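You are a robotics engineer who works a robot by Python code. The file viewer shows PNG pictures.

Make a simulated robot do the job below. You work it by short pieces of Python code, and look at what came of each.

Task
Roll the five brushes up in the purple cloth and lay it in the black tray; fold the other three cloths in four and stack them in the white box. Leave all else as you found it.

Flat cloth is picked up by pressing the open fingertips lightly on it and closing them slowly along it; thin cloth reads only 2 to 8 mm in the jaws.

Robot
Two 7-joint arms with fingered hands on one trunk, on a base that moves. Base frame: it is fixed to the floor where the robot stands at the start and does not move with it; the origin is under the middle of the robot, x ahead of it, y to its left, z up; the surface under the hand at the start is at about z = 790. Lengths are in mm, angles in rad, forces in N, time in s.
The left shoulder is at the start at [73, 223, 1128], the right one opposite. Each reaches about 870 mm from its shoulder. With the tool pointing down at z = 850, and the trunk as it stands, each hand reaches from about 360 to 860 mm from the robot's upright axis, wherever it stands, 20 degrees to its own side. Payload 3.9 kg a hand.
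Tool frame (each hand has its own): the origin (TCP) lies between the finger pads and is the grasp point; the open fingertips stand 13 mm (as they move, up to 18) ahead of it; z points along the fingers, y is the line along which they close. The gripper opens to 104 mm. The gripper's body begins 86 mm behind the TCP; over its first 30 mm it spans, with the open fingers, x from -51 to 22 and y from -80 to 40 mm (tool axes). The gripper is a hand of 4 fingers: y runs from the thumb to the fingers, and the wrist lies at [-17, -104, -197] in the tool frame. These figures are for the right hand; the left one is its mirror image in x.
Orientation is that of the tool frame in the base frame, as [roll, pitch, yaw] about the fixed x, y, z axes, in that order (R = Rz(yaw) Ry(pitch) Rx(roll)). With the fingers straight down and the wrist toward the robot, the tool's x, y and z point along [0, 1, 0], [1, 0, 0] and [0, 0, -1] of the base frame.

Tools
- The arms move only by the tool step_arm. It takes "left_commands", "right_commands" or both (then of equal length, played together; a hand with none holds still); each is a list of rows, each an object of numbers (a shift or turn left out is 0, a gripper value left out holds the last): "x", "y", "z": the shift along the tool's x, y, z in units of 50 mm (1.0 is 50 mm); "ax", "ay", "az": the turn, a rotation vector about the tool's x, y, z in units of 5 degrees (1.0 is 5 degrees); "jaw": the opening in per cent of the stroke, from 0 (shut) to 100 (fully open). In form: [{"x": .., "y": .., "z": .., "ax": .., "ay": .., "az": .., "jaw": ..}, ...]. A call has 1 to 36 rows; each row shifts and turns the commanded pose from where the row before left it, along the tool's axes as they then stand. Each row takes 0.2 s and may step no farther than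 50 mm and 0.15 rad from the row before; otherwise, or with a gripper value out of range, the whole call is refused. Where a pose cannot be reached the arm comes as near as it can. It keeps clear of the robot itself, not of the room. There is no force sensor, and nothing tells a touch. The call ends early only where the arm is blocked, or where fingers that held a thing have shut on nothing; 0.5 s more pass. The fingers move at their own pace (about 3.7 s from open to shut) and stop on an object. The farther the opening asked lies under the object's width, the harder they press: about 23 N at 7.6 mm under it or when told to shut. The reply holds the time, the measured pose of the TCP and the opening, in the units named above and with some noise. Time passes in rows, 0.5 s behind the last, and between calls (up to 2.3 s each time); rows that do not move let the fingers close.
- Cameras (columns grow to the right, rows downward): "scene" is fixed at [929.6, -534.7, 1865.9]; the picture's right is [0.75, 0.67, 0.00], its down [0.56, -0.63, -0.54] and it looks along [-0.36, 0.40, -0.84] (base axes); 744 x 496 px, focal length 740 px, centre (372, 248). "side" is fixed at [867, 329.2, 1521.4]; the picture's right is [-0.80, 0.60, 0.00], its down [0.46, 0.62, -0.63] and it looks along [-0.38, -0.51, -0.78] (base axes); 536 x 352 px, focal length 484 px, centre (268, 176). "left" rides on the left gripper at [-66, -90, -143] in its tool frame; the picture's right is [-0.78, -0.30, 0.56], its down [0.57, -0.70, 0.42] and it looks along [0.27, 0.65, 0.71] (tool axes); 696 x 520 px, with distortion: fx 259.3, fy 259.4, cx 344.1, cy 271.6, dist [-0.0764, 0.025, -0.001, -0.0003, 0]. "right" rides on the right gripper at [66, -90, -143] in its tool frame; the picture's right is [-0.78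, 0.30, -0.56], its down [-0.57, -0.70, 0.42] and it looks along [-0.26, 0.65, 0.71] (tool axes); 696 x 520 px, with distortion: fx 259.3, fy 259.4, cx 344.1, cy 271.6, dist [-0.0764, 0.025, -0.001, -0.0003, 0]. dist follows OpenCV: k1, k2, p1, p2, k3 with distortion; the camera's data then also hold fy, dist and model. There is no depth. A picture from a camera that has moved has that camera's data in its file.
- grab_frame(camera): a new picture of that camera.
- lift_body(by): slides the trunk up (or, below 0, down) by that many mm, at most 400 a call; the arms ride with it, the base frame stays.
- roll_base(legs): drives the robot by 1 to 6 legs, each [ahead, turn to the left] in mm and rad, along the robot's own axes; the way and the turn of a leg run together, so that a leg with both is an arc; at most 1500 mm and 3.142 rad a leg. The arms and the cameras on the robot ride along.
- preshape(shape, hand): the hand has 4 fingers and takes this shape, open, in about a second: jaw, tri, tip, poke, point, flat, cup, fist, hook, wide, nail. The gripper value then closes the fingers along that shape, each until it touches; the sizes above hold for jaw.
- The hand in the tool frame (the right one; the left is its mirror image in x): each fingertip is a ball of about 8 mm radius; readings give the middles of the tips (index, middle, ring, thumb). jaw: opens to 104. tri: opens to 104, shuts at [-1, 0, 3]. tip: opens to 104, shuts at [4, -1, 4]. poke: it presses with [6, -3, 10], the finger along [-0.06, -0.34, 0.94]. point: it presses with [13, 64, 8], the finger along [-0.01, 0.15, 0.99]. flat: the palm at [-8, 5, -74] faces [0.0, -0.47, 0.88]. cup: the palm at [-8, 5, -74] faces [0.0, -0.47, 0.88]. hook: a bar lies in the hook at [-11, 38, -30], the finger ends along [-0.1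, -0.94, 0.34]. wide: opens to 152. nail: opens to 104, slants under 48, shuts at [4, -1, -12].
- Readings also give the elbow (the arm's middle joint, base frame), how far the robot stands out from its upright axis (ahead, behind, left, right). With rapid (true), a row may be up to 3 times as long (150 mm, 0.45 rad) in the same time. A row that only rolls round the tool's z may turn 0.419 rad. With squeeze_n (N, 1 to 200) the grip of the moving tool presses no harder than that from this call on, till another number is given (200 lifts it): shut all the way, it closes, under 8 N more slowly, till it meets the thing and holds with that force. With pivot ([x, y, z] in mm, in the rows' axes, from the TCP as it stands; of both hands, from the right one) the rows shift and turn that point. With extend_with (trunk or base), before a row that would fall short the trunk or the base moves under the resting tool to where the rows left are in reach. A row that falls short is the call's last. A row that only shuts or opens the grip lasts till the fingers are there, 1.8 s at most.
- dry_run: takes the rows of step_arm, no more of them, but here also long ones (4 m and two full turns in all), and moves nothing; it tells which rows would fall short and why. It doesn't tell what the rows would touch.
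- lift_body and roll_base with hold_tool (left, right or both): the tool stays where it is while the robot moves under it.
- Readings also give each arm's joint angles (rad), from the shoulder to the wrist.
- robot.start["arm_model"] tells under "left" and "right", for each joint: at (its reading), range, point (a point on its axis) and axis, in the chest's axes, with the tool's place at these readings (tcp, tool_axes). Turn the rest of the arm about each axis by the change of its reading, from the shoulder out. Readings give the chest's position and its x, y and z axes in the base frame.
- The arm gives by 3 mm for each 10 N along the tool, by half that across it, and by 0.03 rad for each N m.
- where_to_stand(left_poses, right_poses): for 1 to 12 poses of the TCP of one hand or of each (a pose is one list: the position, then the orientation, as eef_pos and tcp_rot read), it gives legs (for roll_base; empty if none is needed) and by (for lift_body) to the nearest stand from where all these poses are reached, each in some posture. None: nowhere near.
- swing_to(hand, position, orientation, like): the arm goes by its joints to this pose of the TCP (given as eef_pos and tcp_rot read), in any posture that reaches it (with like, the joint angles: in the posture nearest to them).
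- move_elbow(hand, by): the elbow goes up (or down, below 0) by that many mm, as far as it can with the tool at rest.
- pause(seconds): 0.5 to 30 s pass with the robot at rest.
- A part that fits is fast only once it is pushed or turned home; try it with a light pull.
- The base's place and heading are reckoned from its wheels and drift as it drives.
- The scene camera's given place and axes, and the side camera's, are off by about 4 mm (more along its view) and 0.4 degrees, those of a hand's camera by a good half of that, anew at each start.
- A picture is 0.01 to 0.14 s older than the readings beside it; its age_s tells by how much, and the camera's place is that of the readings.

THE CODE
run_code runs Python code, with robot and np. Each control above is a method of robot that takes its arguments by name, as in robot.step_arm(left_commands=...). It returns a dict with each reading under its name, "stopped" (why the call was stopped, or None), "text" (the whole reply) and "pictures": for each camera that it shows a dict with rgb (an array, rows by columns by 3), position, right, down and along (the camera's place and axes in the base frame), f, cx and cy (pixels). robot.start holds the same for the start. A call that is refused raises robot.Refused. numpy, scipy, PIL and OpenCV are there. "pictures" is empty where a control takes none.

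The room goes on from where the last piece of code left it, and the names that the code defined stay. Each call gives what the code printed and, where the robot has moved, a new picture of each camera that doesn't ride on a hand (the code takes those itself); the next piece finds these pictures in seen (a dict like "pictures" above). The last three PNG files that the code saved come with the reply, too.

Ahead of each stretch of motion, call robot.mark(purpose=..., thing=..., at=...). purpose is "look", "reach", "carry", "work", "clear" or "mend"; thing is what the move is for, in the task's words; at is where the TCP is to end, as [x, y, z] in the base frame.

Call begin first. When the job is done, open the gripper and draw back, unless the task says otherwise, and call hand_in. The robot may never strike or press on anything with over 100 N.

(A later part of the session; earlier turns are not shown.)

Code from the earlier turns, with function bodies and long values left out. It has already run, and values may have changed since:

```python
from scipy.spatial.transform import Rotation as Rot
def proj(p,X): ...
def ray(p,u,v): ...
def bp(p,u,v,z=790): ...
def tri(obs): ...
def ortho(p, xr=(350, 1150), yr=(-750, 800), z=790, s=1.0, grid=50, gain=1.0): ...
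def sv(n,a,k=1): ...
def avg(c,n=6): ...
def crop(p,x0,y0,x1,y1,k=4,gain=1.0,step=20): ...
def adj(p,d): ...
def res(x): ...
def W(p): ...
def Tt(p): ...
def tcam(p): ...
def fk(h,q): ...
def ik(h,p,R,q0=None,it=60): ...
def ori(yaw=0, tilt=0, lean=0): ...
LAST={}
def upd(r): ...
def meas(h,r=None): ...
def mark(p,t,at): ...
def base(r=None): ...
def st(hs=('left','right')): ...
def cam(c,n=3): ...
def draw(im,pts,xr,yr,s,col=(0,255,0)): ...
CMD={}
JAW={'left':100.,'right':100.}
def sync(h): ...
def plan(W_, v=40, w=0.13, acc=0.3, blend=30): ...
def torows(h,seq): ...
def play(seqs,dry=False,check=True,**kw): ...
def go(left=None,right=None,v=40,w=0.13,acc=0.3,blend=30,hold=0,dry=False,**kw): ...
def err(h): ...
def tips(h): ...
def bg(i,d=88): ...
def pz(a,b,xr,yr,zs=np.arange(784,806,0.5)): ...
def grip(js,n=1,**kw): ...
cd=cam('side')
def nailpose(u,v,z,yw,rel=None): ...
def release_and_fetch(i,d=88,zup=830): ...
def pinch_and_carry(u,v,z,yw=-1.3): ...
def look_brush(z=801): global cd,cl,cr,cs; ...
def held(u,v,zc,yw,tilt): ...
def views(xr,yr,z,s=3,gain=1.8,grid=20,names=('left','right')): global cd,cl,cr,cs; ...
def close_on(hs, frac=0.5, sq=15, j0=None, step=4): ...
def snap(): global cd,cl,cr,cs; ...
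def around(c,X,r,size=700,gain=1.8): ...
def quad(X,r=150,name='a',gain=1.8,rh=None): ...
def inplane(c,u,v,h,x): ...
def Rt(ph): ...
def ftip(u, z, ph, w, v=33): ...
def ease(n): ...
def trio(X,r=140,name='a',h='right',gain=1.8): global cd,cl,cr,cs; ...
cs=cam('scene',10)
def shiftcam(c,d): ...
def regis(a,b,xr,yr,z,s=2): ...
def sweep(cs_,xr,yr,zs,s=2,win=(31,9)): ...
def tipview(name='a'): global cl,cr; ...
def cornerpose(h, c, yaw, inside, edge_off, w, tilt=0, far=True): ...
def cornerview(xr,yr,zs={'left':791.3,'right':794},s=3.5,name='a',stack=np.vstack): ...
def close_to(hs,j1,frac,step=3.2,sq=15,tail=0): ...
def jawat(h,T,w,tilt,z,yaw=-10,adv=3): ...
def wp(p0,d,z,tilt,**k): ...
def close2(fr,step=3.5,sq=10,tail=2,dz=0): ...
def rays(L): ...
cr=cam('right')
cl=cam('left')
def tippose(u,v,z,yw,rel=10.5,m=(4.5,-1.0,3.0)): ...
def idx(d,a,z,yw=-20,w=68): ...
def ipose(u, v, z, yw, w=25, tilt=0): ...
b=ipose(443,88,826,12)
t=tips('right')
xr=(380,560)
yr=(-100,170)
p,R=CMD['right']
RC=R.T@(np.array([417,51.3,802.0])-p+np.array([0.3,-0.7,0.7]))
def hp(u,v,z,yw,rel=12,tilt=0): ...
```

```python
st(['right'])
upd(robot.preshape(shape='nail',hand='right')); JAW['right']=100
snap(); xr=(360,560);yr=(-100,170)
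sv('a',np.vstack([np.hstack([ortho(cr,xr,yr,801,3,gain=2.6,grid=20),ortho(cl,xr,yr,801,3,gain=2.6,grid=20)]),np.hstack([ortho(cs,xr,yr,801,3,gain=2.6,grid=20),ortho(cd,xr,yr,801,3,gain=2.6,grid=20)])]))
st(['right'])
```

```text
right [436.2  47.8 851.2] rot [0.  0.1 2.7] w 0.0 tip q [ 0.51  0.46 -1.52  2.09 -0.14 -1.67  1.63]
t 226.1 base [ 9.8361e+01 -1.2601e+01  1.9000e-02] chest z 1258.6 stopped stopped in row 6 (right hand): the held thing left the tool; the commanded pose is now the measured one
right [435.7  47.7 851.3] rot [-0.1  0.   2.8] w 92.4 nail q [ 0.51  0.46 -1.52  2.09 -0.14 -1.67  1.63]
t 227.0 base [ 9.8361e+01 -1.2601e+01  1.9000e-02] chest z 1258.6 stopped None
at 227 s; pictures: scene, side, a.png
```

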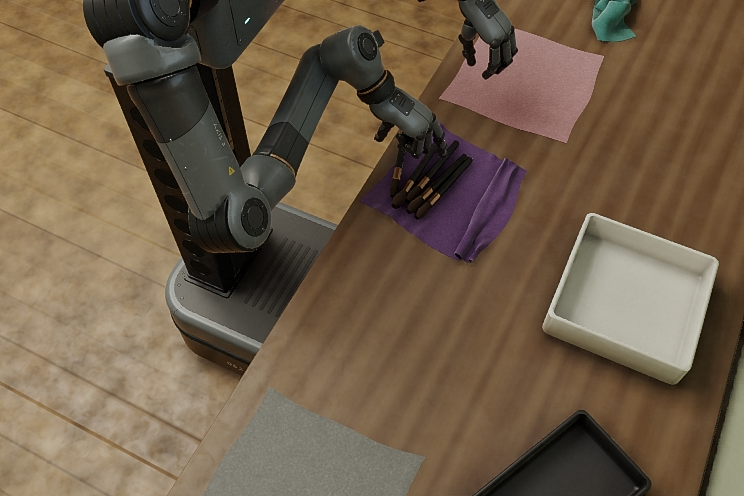

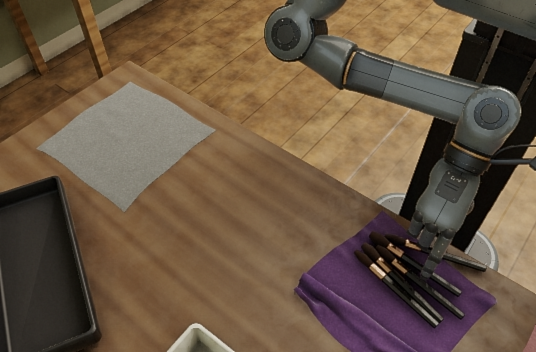

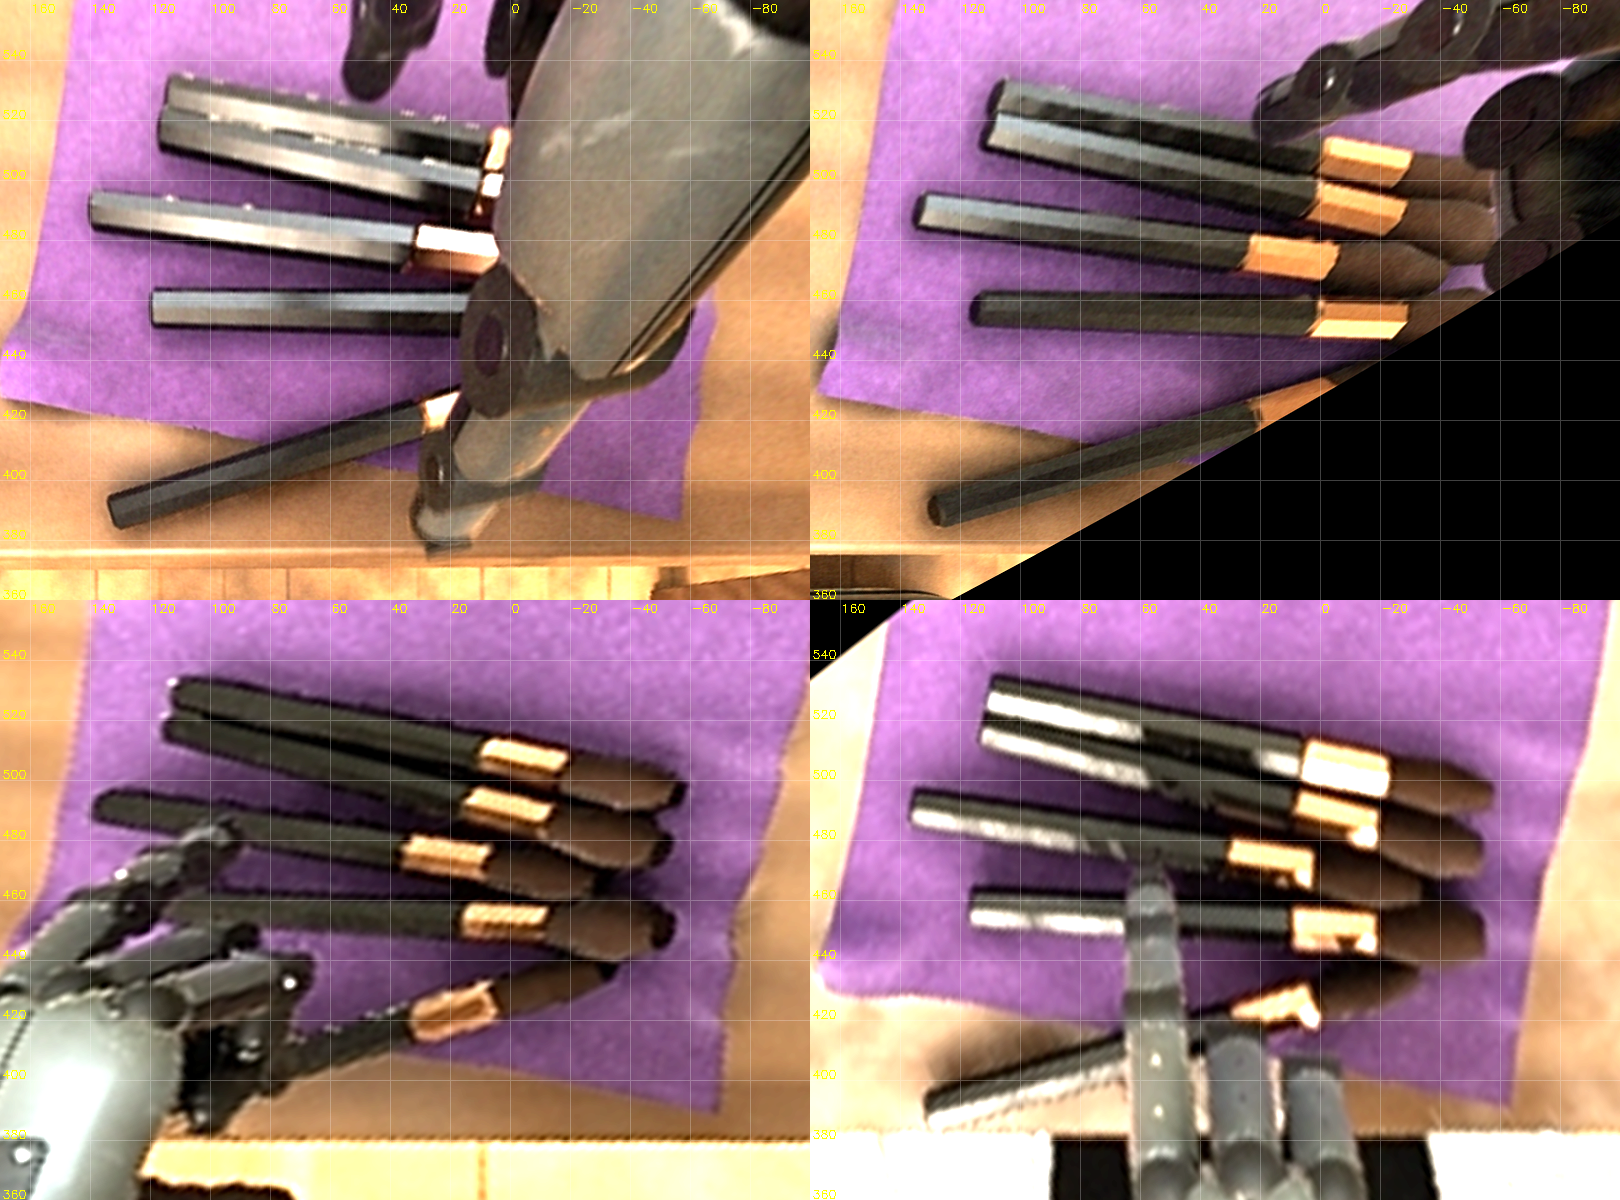

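```python
a=nailpose(413.2,50.5,789.6,17.1)
mark('reach','the five brushes',a['p'])
go(right=[dict(nailpose(413.2,50.5,815,17.1),jaw=22)],v=5,w=0.03,hold=4)
print(LAST['right_grip_width'],tips('right').round(1))
go(right=[dict(a,v=7)],v=8)
print(tips('right').round(1),err('right'))
grip({'right':0},1,squeeze_n=5); print('w',LAST['right_grip_width'],tips('right').round(1))
p=CMD['right'][0]; b=nailpose(528.8,31.6,812,-12.7)
mark('carry','the five brushes',nailpose(528.8,31.6,806,-12.7)['p'])
go(right=[dict(p=[p[0],p[1]+2,836],v=8,r=15),nailpose(528.8,31.6,838,-12.7),dict(b,v=10)],v=30,blend=22)
st(['right']); print(tips('right').round(1),err('right'))
snap(); xr=(430,610);yr=(-100,170)
sv('a',np.vstack([np.hstack([ortho(cr,xr,yr,824,3,gain=2.6,grid=20),ortho(cl,xr,yr,824,3,gain=2.6,grid=20)]),np.hstack([ortho(cs,xr,yr,824,3,gain=2.6,grid=20),ortho(cd,xr,yr,824,3,gain=2.6,grid=20)])]))
quad(np.array([520,40,815]),r=130,name='b',gain=2.4)
```

```text
24.0 [[435.6  55.5 827.8]
 [413.9  35.5 862.3]
 [409.1  16.4 869.7]
 [396.7  48.2 827.8]]
[[435.5  55.9 801.8]
 [413.8  35.9 836.3]
 [409.   16.7 843.7]
 [396.6  48.6 801.8]] (array([0.4, 0.1, 0. ]), array([-0.12,  0.09,  0.1 ]))
w 6.4 [[425.4  55.1 800.2]
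 [413.2  36.  840.6]
 [410.   16.  849.1]
 [401.8  47.2 803.1]]
right [529.2  26.5 811.5] rot [ -0.1   0.1 -29. ] w 6.6 nail q [ 0.48  0.26 -1.3   1.7  -0.09 -1.77  1.88]
t 236.3 base [ 9.8361e+01 -1.2601e+01  1.9000e-02] chest z 1258.8 stopped None
[[540.7  29.8 823.8]
 [521.8  19.  866.5]
 [510.6   3.2 873.6]
 [516.1  33.7 824.4]] (array([-0.2, -0.5, -0.5]), array([-0.06,  0.14,  0.22]))
at 236 s; pictures: scene, side, a.png, b.png
```

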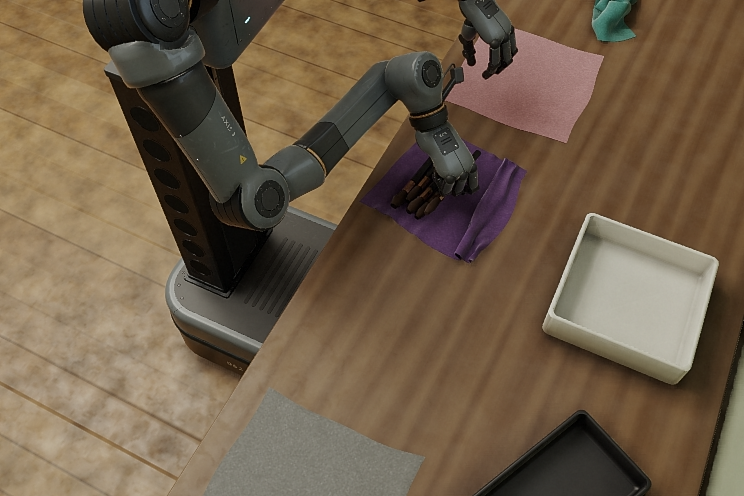

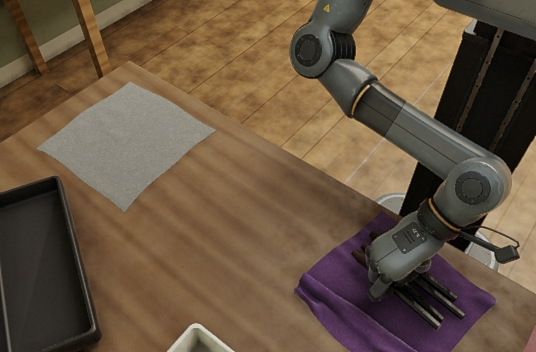

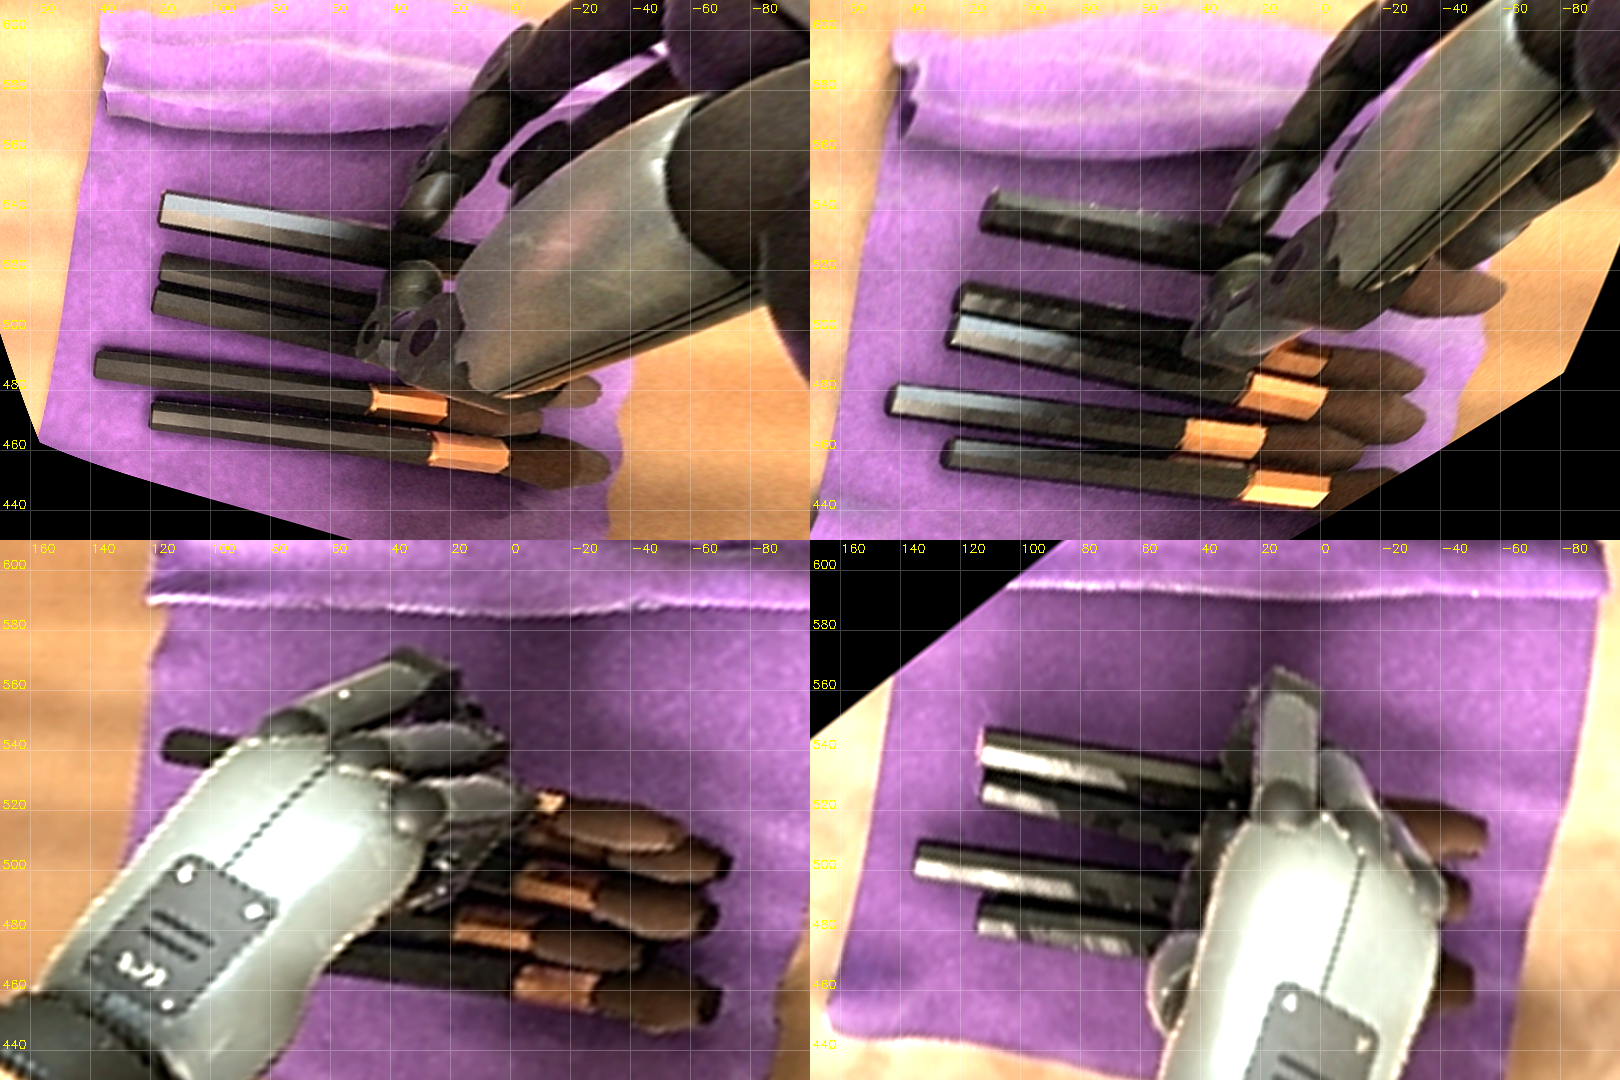

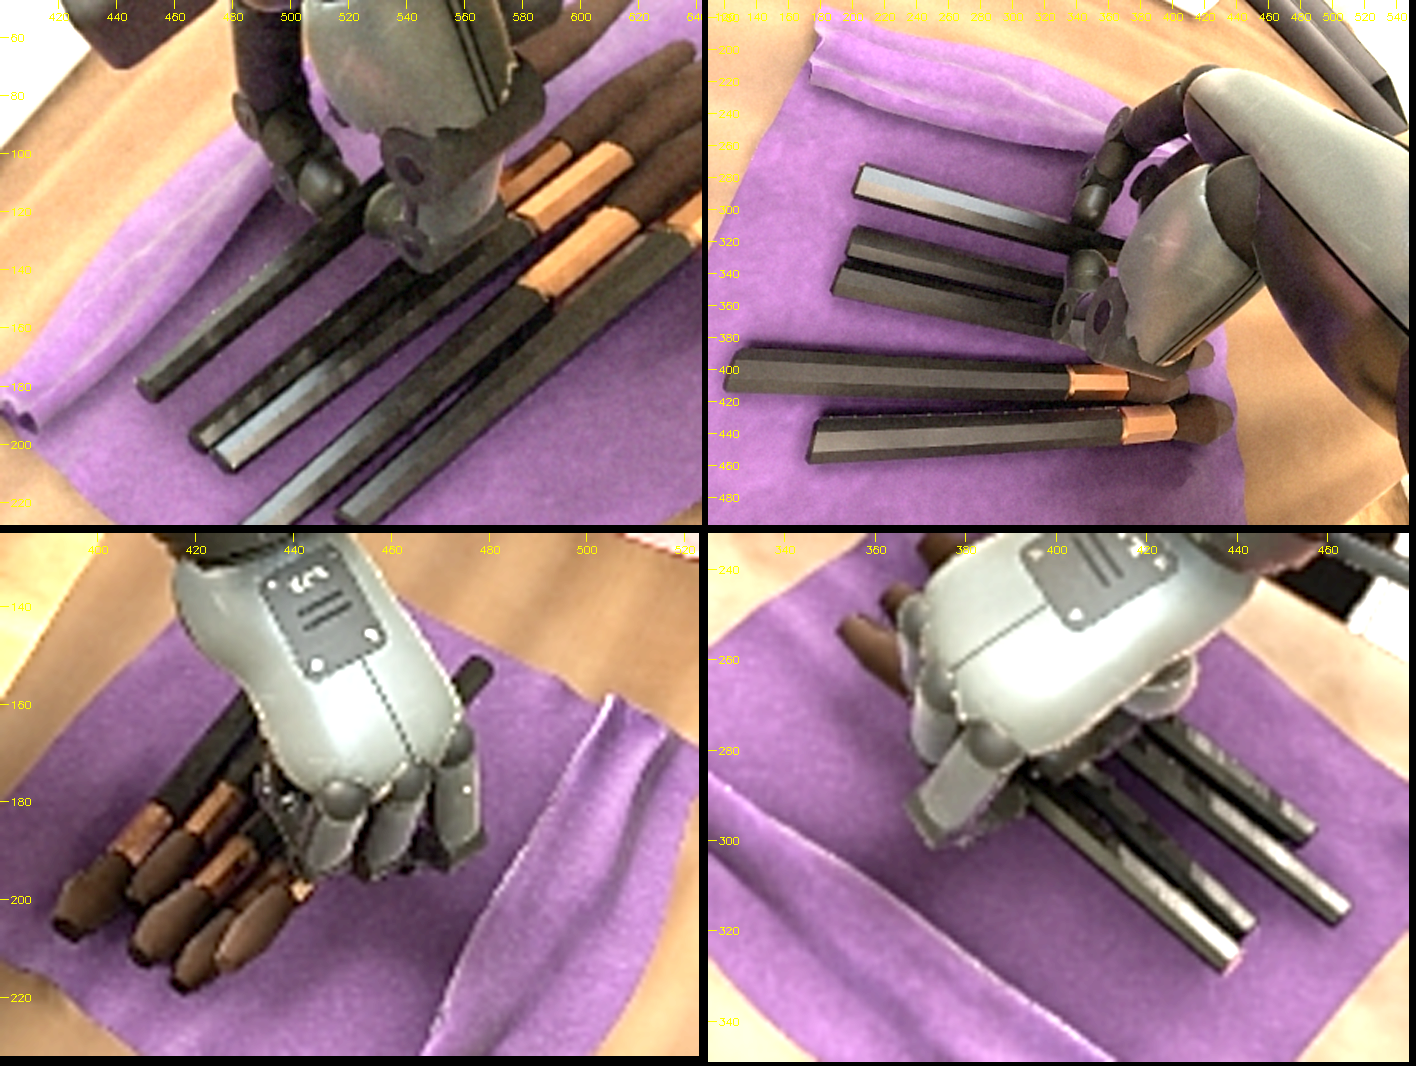

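```python
go(right=[nailpose(529.6,30.5,805,-14.2)],v=5)
grip({'right':22},2)
mark('reach','the five brushes',nailpose(455,45,790,-7)['p'])
go(right=[dict(nailpose(529.6,30.5,826,-14.2),r=15),nailpose(448,50,822,-7)],v=22,blend=20)
st(['right'])
snap(); xr=(400,580);yr=(-100,170)
sv('a',np.vstack([np.hstack([ortho(cr,xr,yr,802,3,gain=2.6,grid=20),ortho(cl,xr,yr,802,3,gain=2.6,grid=20)]),np.hstack([ortho(cs,xr,yr,802,3,gain=2.6,grid=20),ortho(cd,xr,yr,802,3,gain=2.6,grid=20)])]))
```

```text
right [448.4  45.2 822.3] rot [ -0.2   0.1 -23.7] w 22.7 nail q [ 0.4   0.26 -1.44  1.85 -0.19 -1.87  1.9 ]
t 240.5 base [ 9.8457e+01 -1.2628e+01  1.9000e-02] chest z 1258.8 stopped None
at 241 s; pictures: scene, side, a.png
```

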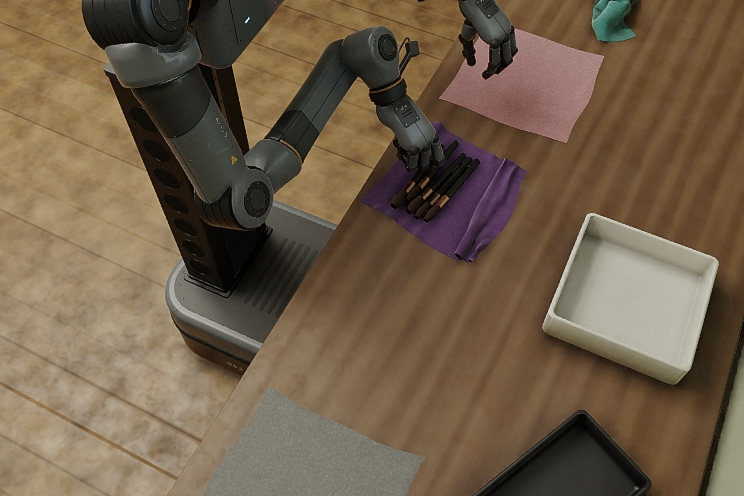

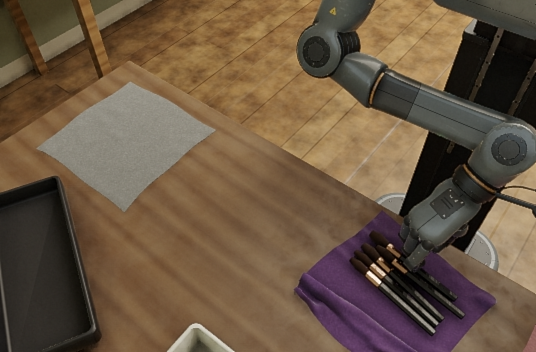

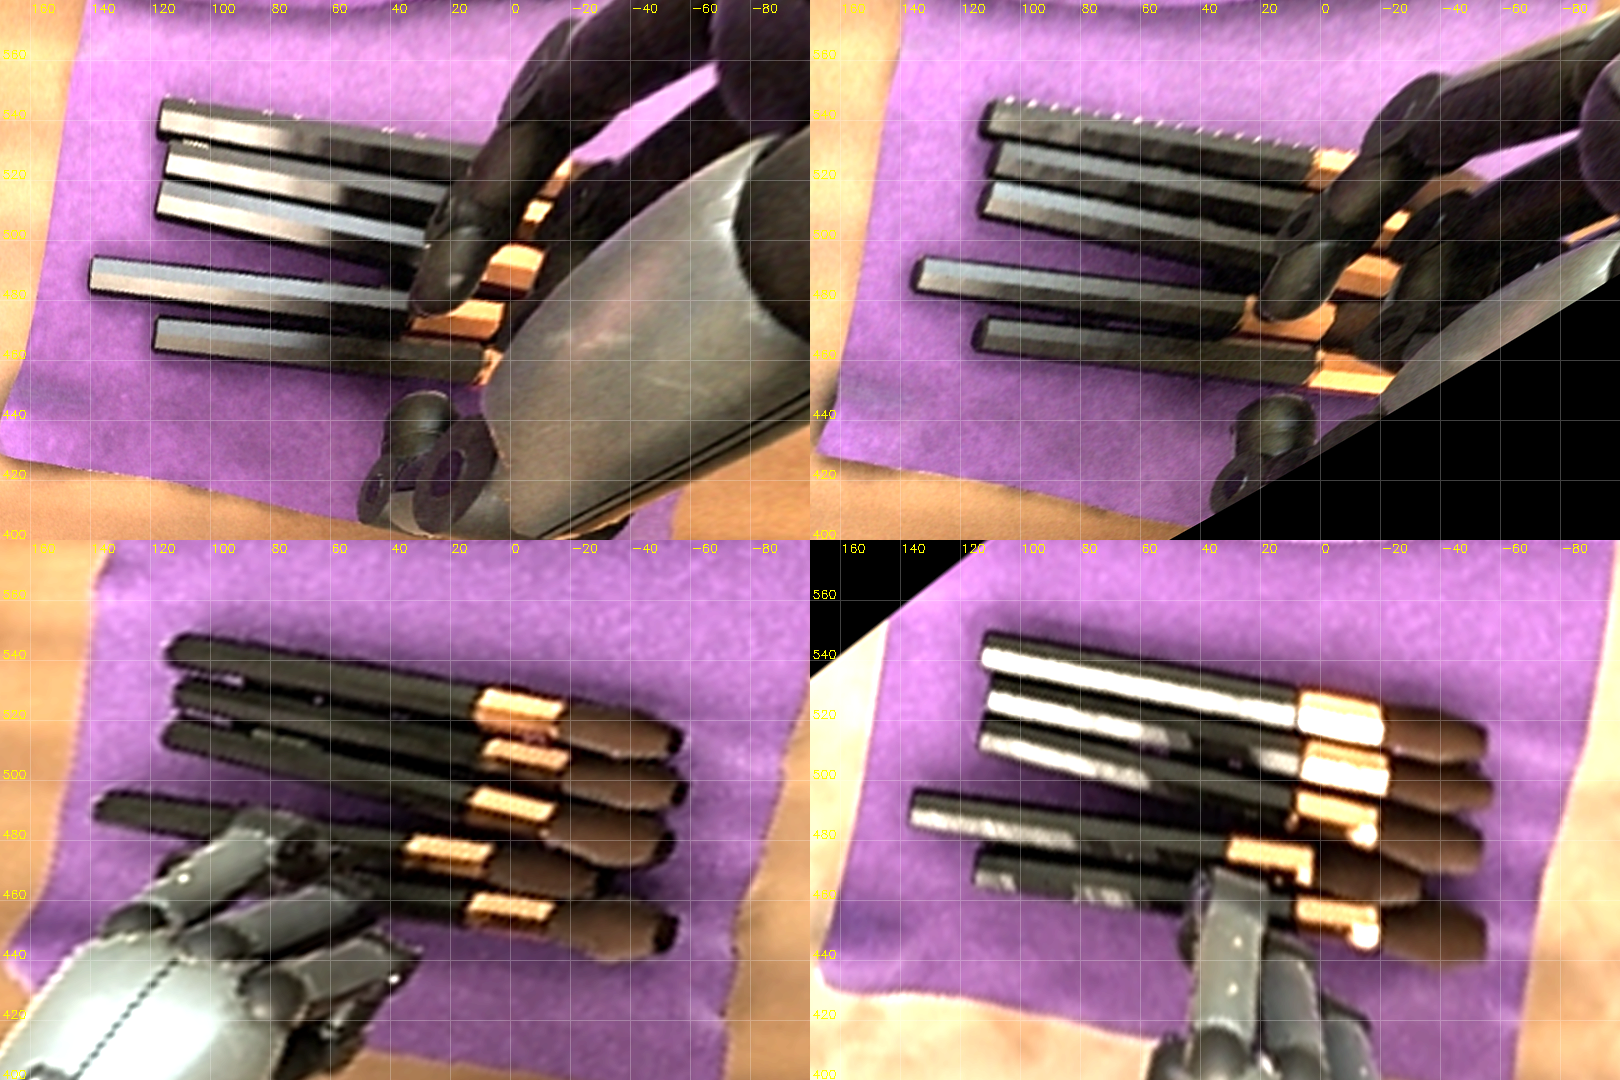

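```python
def ip(u,v,z,yaw=-15,w=72):
    R=ori(yaw); t=np.array([10.5,w/2+7.3,4.4]); return dict(p=np.array([u,v,z],float)-R@t,R=R)
mark('reach','the five brushes',ip(462,-52,805)['p'])
go(right=[dict(p=CMD['right'][0]+[-10,-30,26],R=ori(-20),jaw=72),ip(462.5,-53,828)],v=12,blend=20,hold=1)
st(['right']); print(LAST['right_fingertips'],tips('right').round(1))
snap(); xr=(400,540);yr=(-110,60)
sv('a',np.hstack([ortho(cr,xr,yr,804,4,gain=2.6,grid=10),ortho(cd,xr,yr,804,4,gain=2.6,grid=10)]))
```

```text
right [417.4 -52.4 832.4] rot [  0.1   0.1 -15.2] w 76.6 nail q [ 0.32  0.67 -1.49  2.22 -0.27 -1.74  1.84]
t 243.1 base [ 9.8361e+01 -1.2601e+01  1.9000e-02] chest z 1258.8 stopped None
[[11.3, 44.4, 5.1], [-11.0, -3.2, -45.9], [-29.8, -7.2, -53.8], [0.3, -46.3, 3.5]] [[463.2 -53.1 827.3]
 [411.4 -62.3 878.3]
 [402.6 -79.4 886.2]
 [372.8 -39.9 829. ]]
at 243 s; pictures: scene, side, a.png
```

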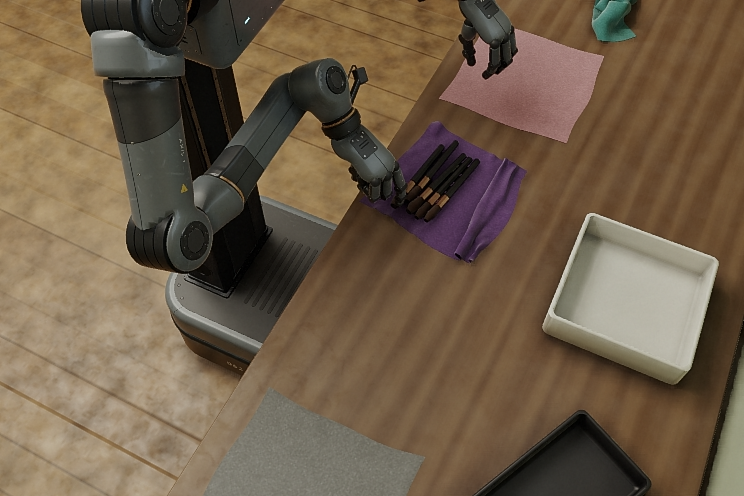

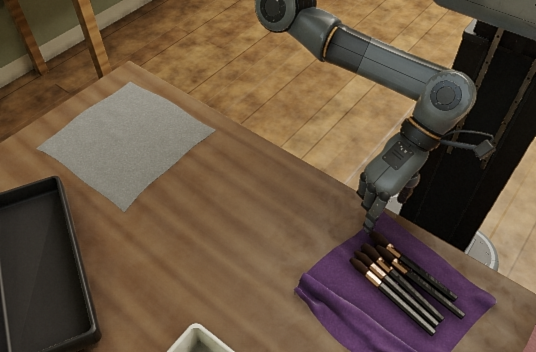

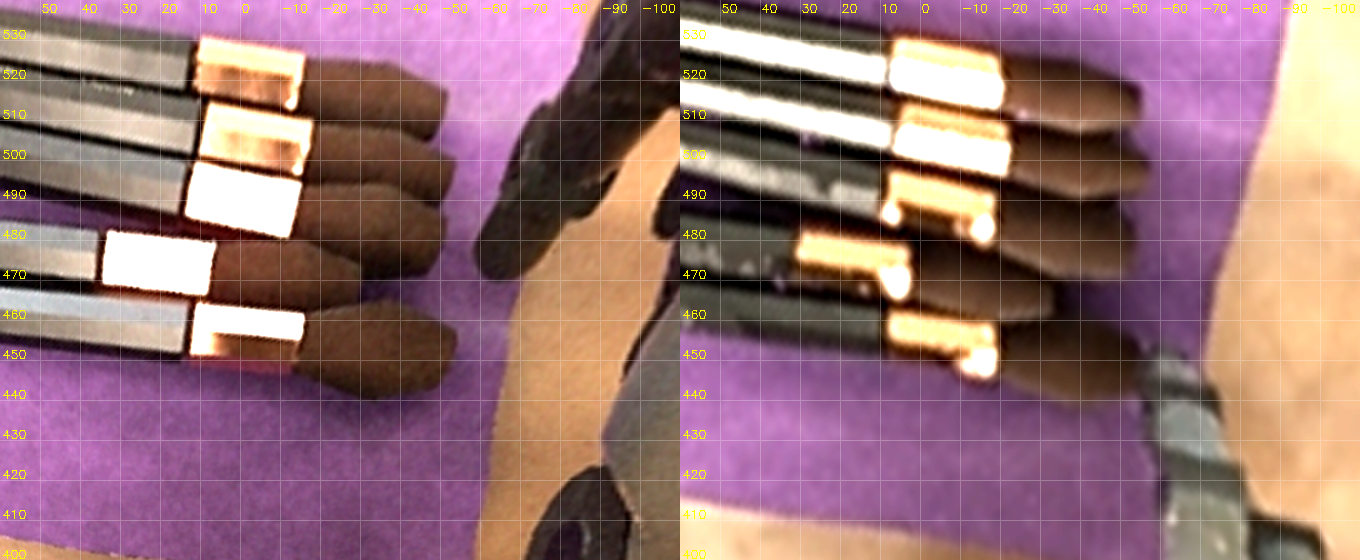

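```python
go(right=[dict(ip(464,-51,806),v=8,r=2),dict(ip(455,-44,805.5),v=6,r=6),dict(ip(442,-36,805),v=7,r=6),dict(ip(449,0,805),r=10),dict(ip(451,36,805),r=4),dict(ip(456,38,824),r=8),dict(nailpose(437,36,818,8),jaw=23)],v=12,blend=6,hold=7)
st(['right']); print(tips('right').round(1))
snap(); xr=(380,560);yr=(-100,170)
sv('a',np.vstack([np.hstack([ortho(cr,xr,yr,802,3,gain=2.6,grid=20),ortho(cl,xr,yr,802,3,gain=2.6,grid=20)]),np.hstack([ortho(cs,xr,yr,802,3,gain=2.6,grid=20),ortho(cd,xr,yr,802,3,gain=2.6,grid=20)])]))
```

```text
right [438.8  31.9 818.2] rot [-0.3  0.1 -8.8] w 23.3 nail q [ 0.42  0.42 -1.51  1.98 -0.2  -1.71  1.76]
t 248.3 base [ 9.8361e+01 -1.2601e+01  1.9000e-02] chest z 1258.7 stopped None
[[458.8  37.9 830.2]
 [434.   21.7 864.2]
 [427.2   3.8 872.2]
 [420.   35.3 831.4]]
at 248 s; pictures: scene, side, a.png
```

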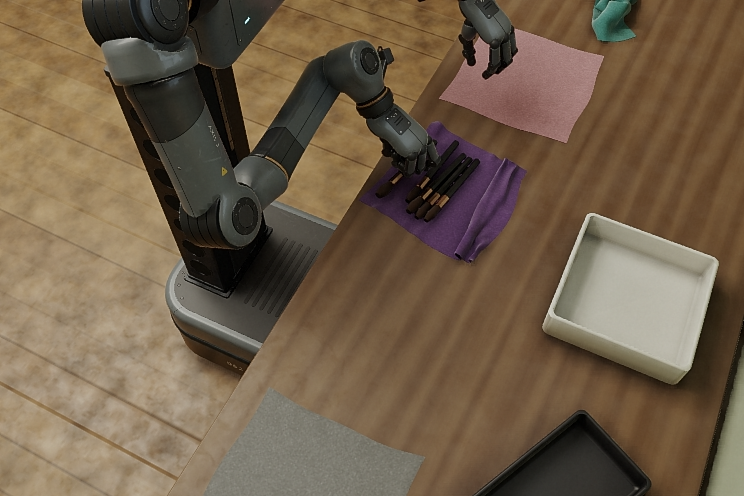

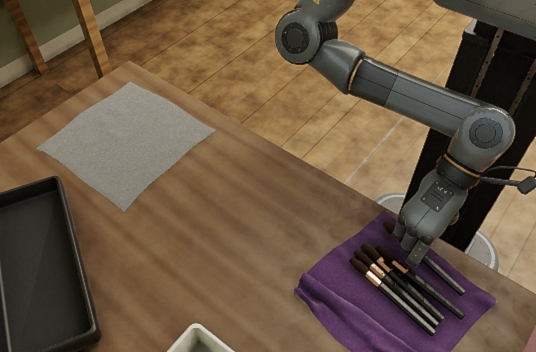

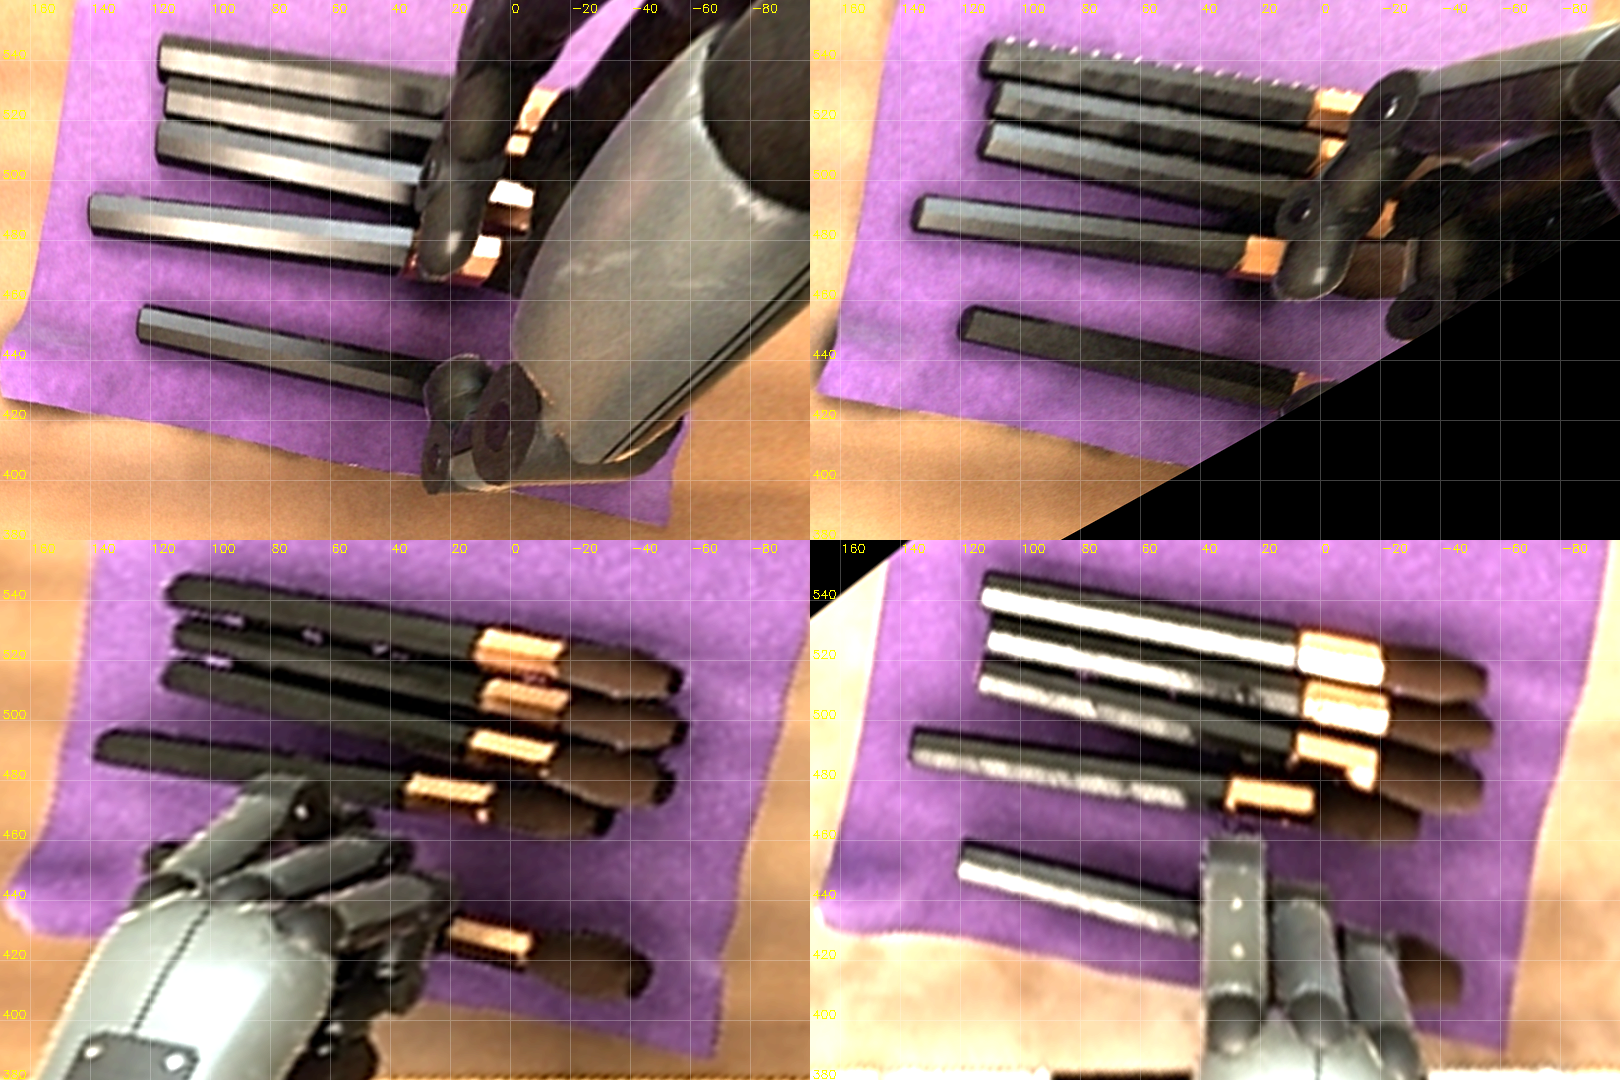

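```python
a=nailpose(433.3,40.3,790.2,-12.9)
mark('reach','the five brushes',a['p'])
go(right=[dict(nailpose(433.3,40.3,806,-12.9),r=6),dict(a,v=7)],v=10,w=0.1)
print(tips('right').round(1),err('right'))
grip({'right':0},1,squeeze_n=5); print('w',LAST['right_grip_width'])
p=CMD['right'][0]; b=nailpose(521.6,46,814,-13.6)
mark('carry','the five brushes',nailpose(521.6,46,807,-13.6)['p'])
go(right=[dict(p=[p[0],p[1],836],v=8,r=15),nailpose(521.6,46,838,-13.6),dict(b,v=10)],v=30,blend=22)
st(['right']); print(tips('right').round(1),err('right'))
snap(); xr=(430,610);yr=(-100,170)
sv('a',np.vstack([np.hstack([ortho(cr,xr,yr,826,3,gain=2.6,grid=20),ortho(cl,xr,yr,826,3,gain=2.6,grid=20)]),np.hstack([ortho(cs,xr,yr,826,3,gain=2.6,grid=20),ortho(cd,xr,yr,826,3,gain=2.6,grid=20)])]))
```

```text
[[454.9  34.  802. ]
 [425.9  27.2 835.8]
 [413.3  12.8 843.7]
 [415.5  45.5 803.1]] (array([ 0.2, -0.3, -0.3]), array([0.04, 0.08, 0.3 ]))
w 7.5
right [522.3  41.  813.5] rot [ -0.1   0.2 -30.1] w 7.3 nail q [ 0.46  0.2  -1.3   1.66 -0.12 -1.79  1.88]
t 254.7 base [ 9.8361e+01 -1.2601e+01  1.9000e-02] chest z 1259.0 stopped None
[[534.2  43.2 825.4]
 [514.4  32.7 869. ]
 [502.4  17.9 876.1]
 [508.5  48.5 826.5]] (array([ 0.3, -0.3, -0.5]), array([ 0.  ,  0.24, -0.03]))
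at 255 s; pictures: scene, side, a.png
```

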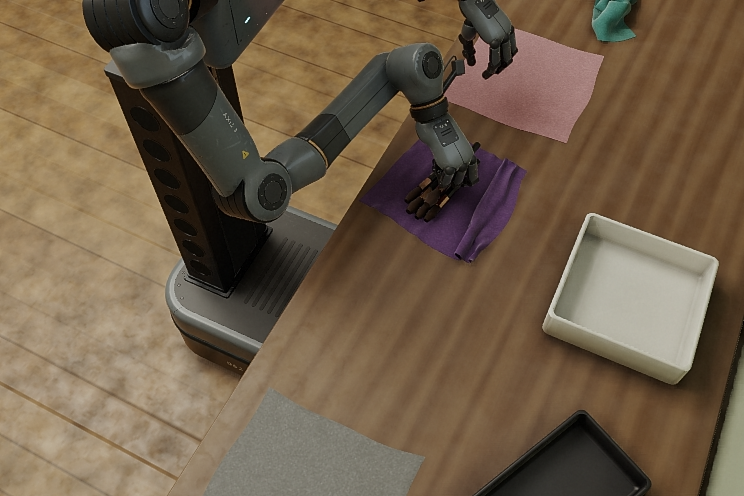

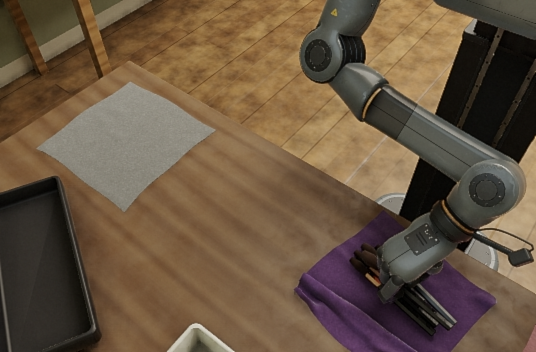

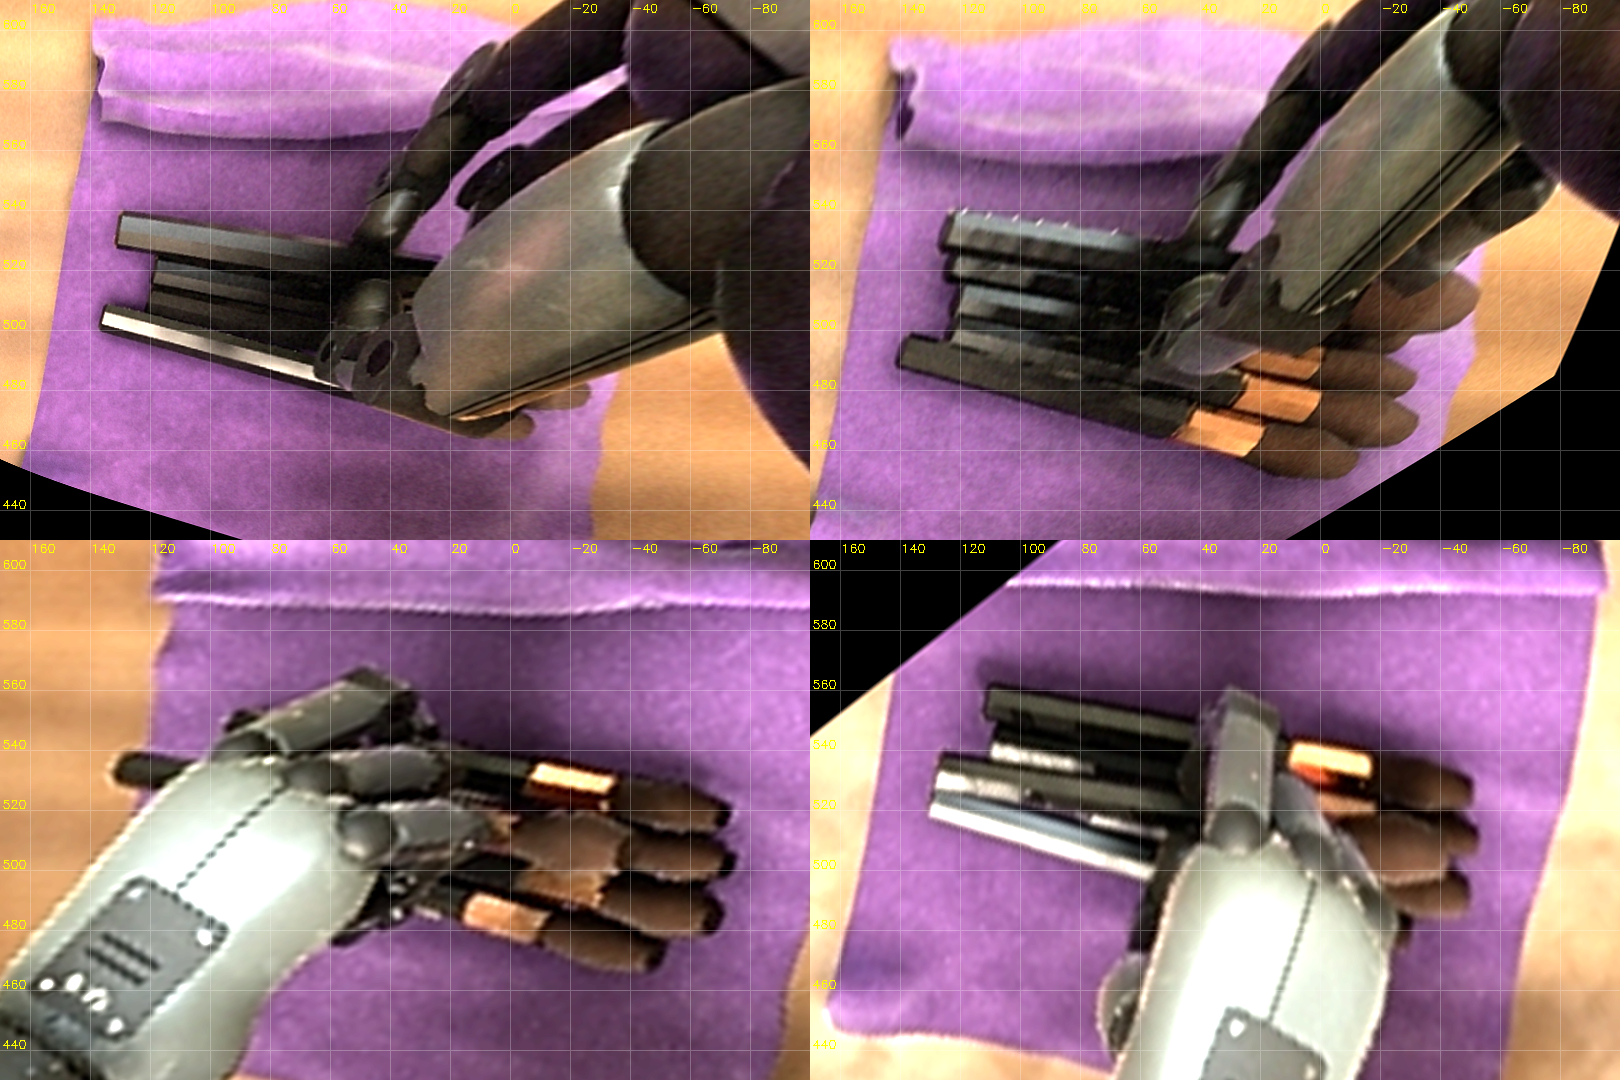

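```python
go(right=[dict(nailpose(519.8,31,812,-14.6),r=3),nailpose(519.8,31,808,-14.6)],v=6)
grip({'right':20},2)
mark('reach','the five brushes',ip(524,134,805)['p'])
go(right=[dict(nailpose(519.8,33,834,-14.6),r=15),dict(p=ip(524,100,850)['p']+[15,0,0],R=ori(-22),jaw=72),ip(524,134,828)],v=14,blend=20,hold=1)
st(['right']); print(tips('right').round(1))
snap(); xr=(430,610);yr=(-100,170)
sv('a',np.vstack([np.hstack([ortho(cr,xr,yr,802,3,gain=2.6,grid=20),ortho(cl,xr,yr,802,3,gain=2.6,grid=20)]),np.hstack([ortho(cs,xr,yr,802,3,gain=2.6,grid=20),ortho(cd,xr,yr,802,3,gain=2.6,grid=20)])]))
quad(np.array([510,90,810]),r=130,name='b',gain=2.4)
```

```text
right [479.4 134.3 832.1] rot [ -0.3   0.  -15. ] w 75.7 nail q [ 0.55  0.03 -1.42  1.59 -0.1  -1.77  1.8 ]
t 260.4 base [ 9.8361e+01 -1.2601e+01  1.9000e-02] chest z 1258.7 stopped None
[[524.1 133.7 826.6]
 [472.6 124.6 878.2]
 [464.2 106.9 886.2]
 [435.5 145.9 829.2]]
at 260 s; pictures: scene, side, a.png, b.png
```

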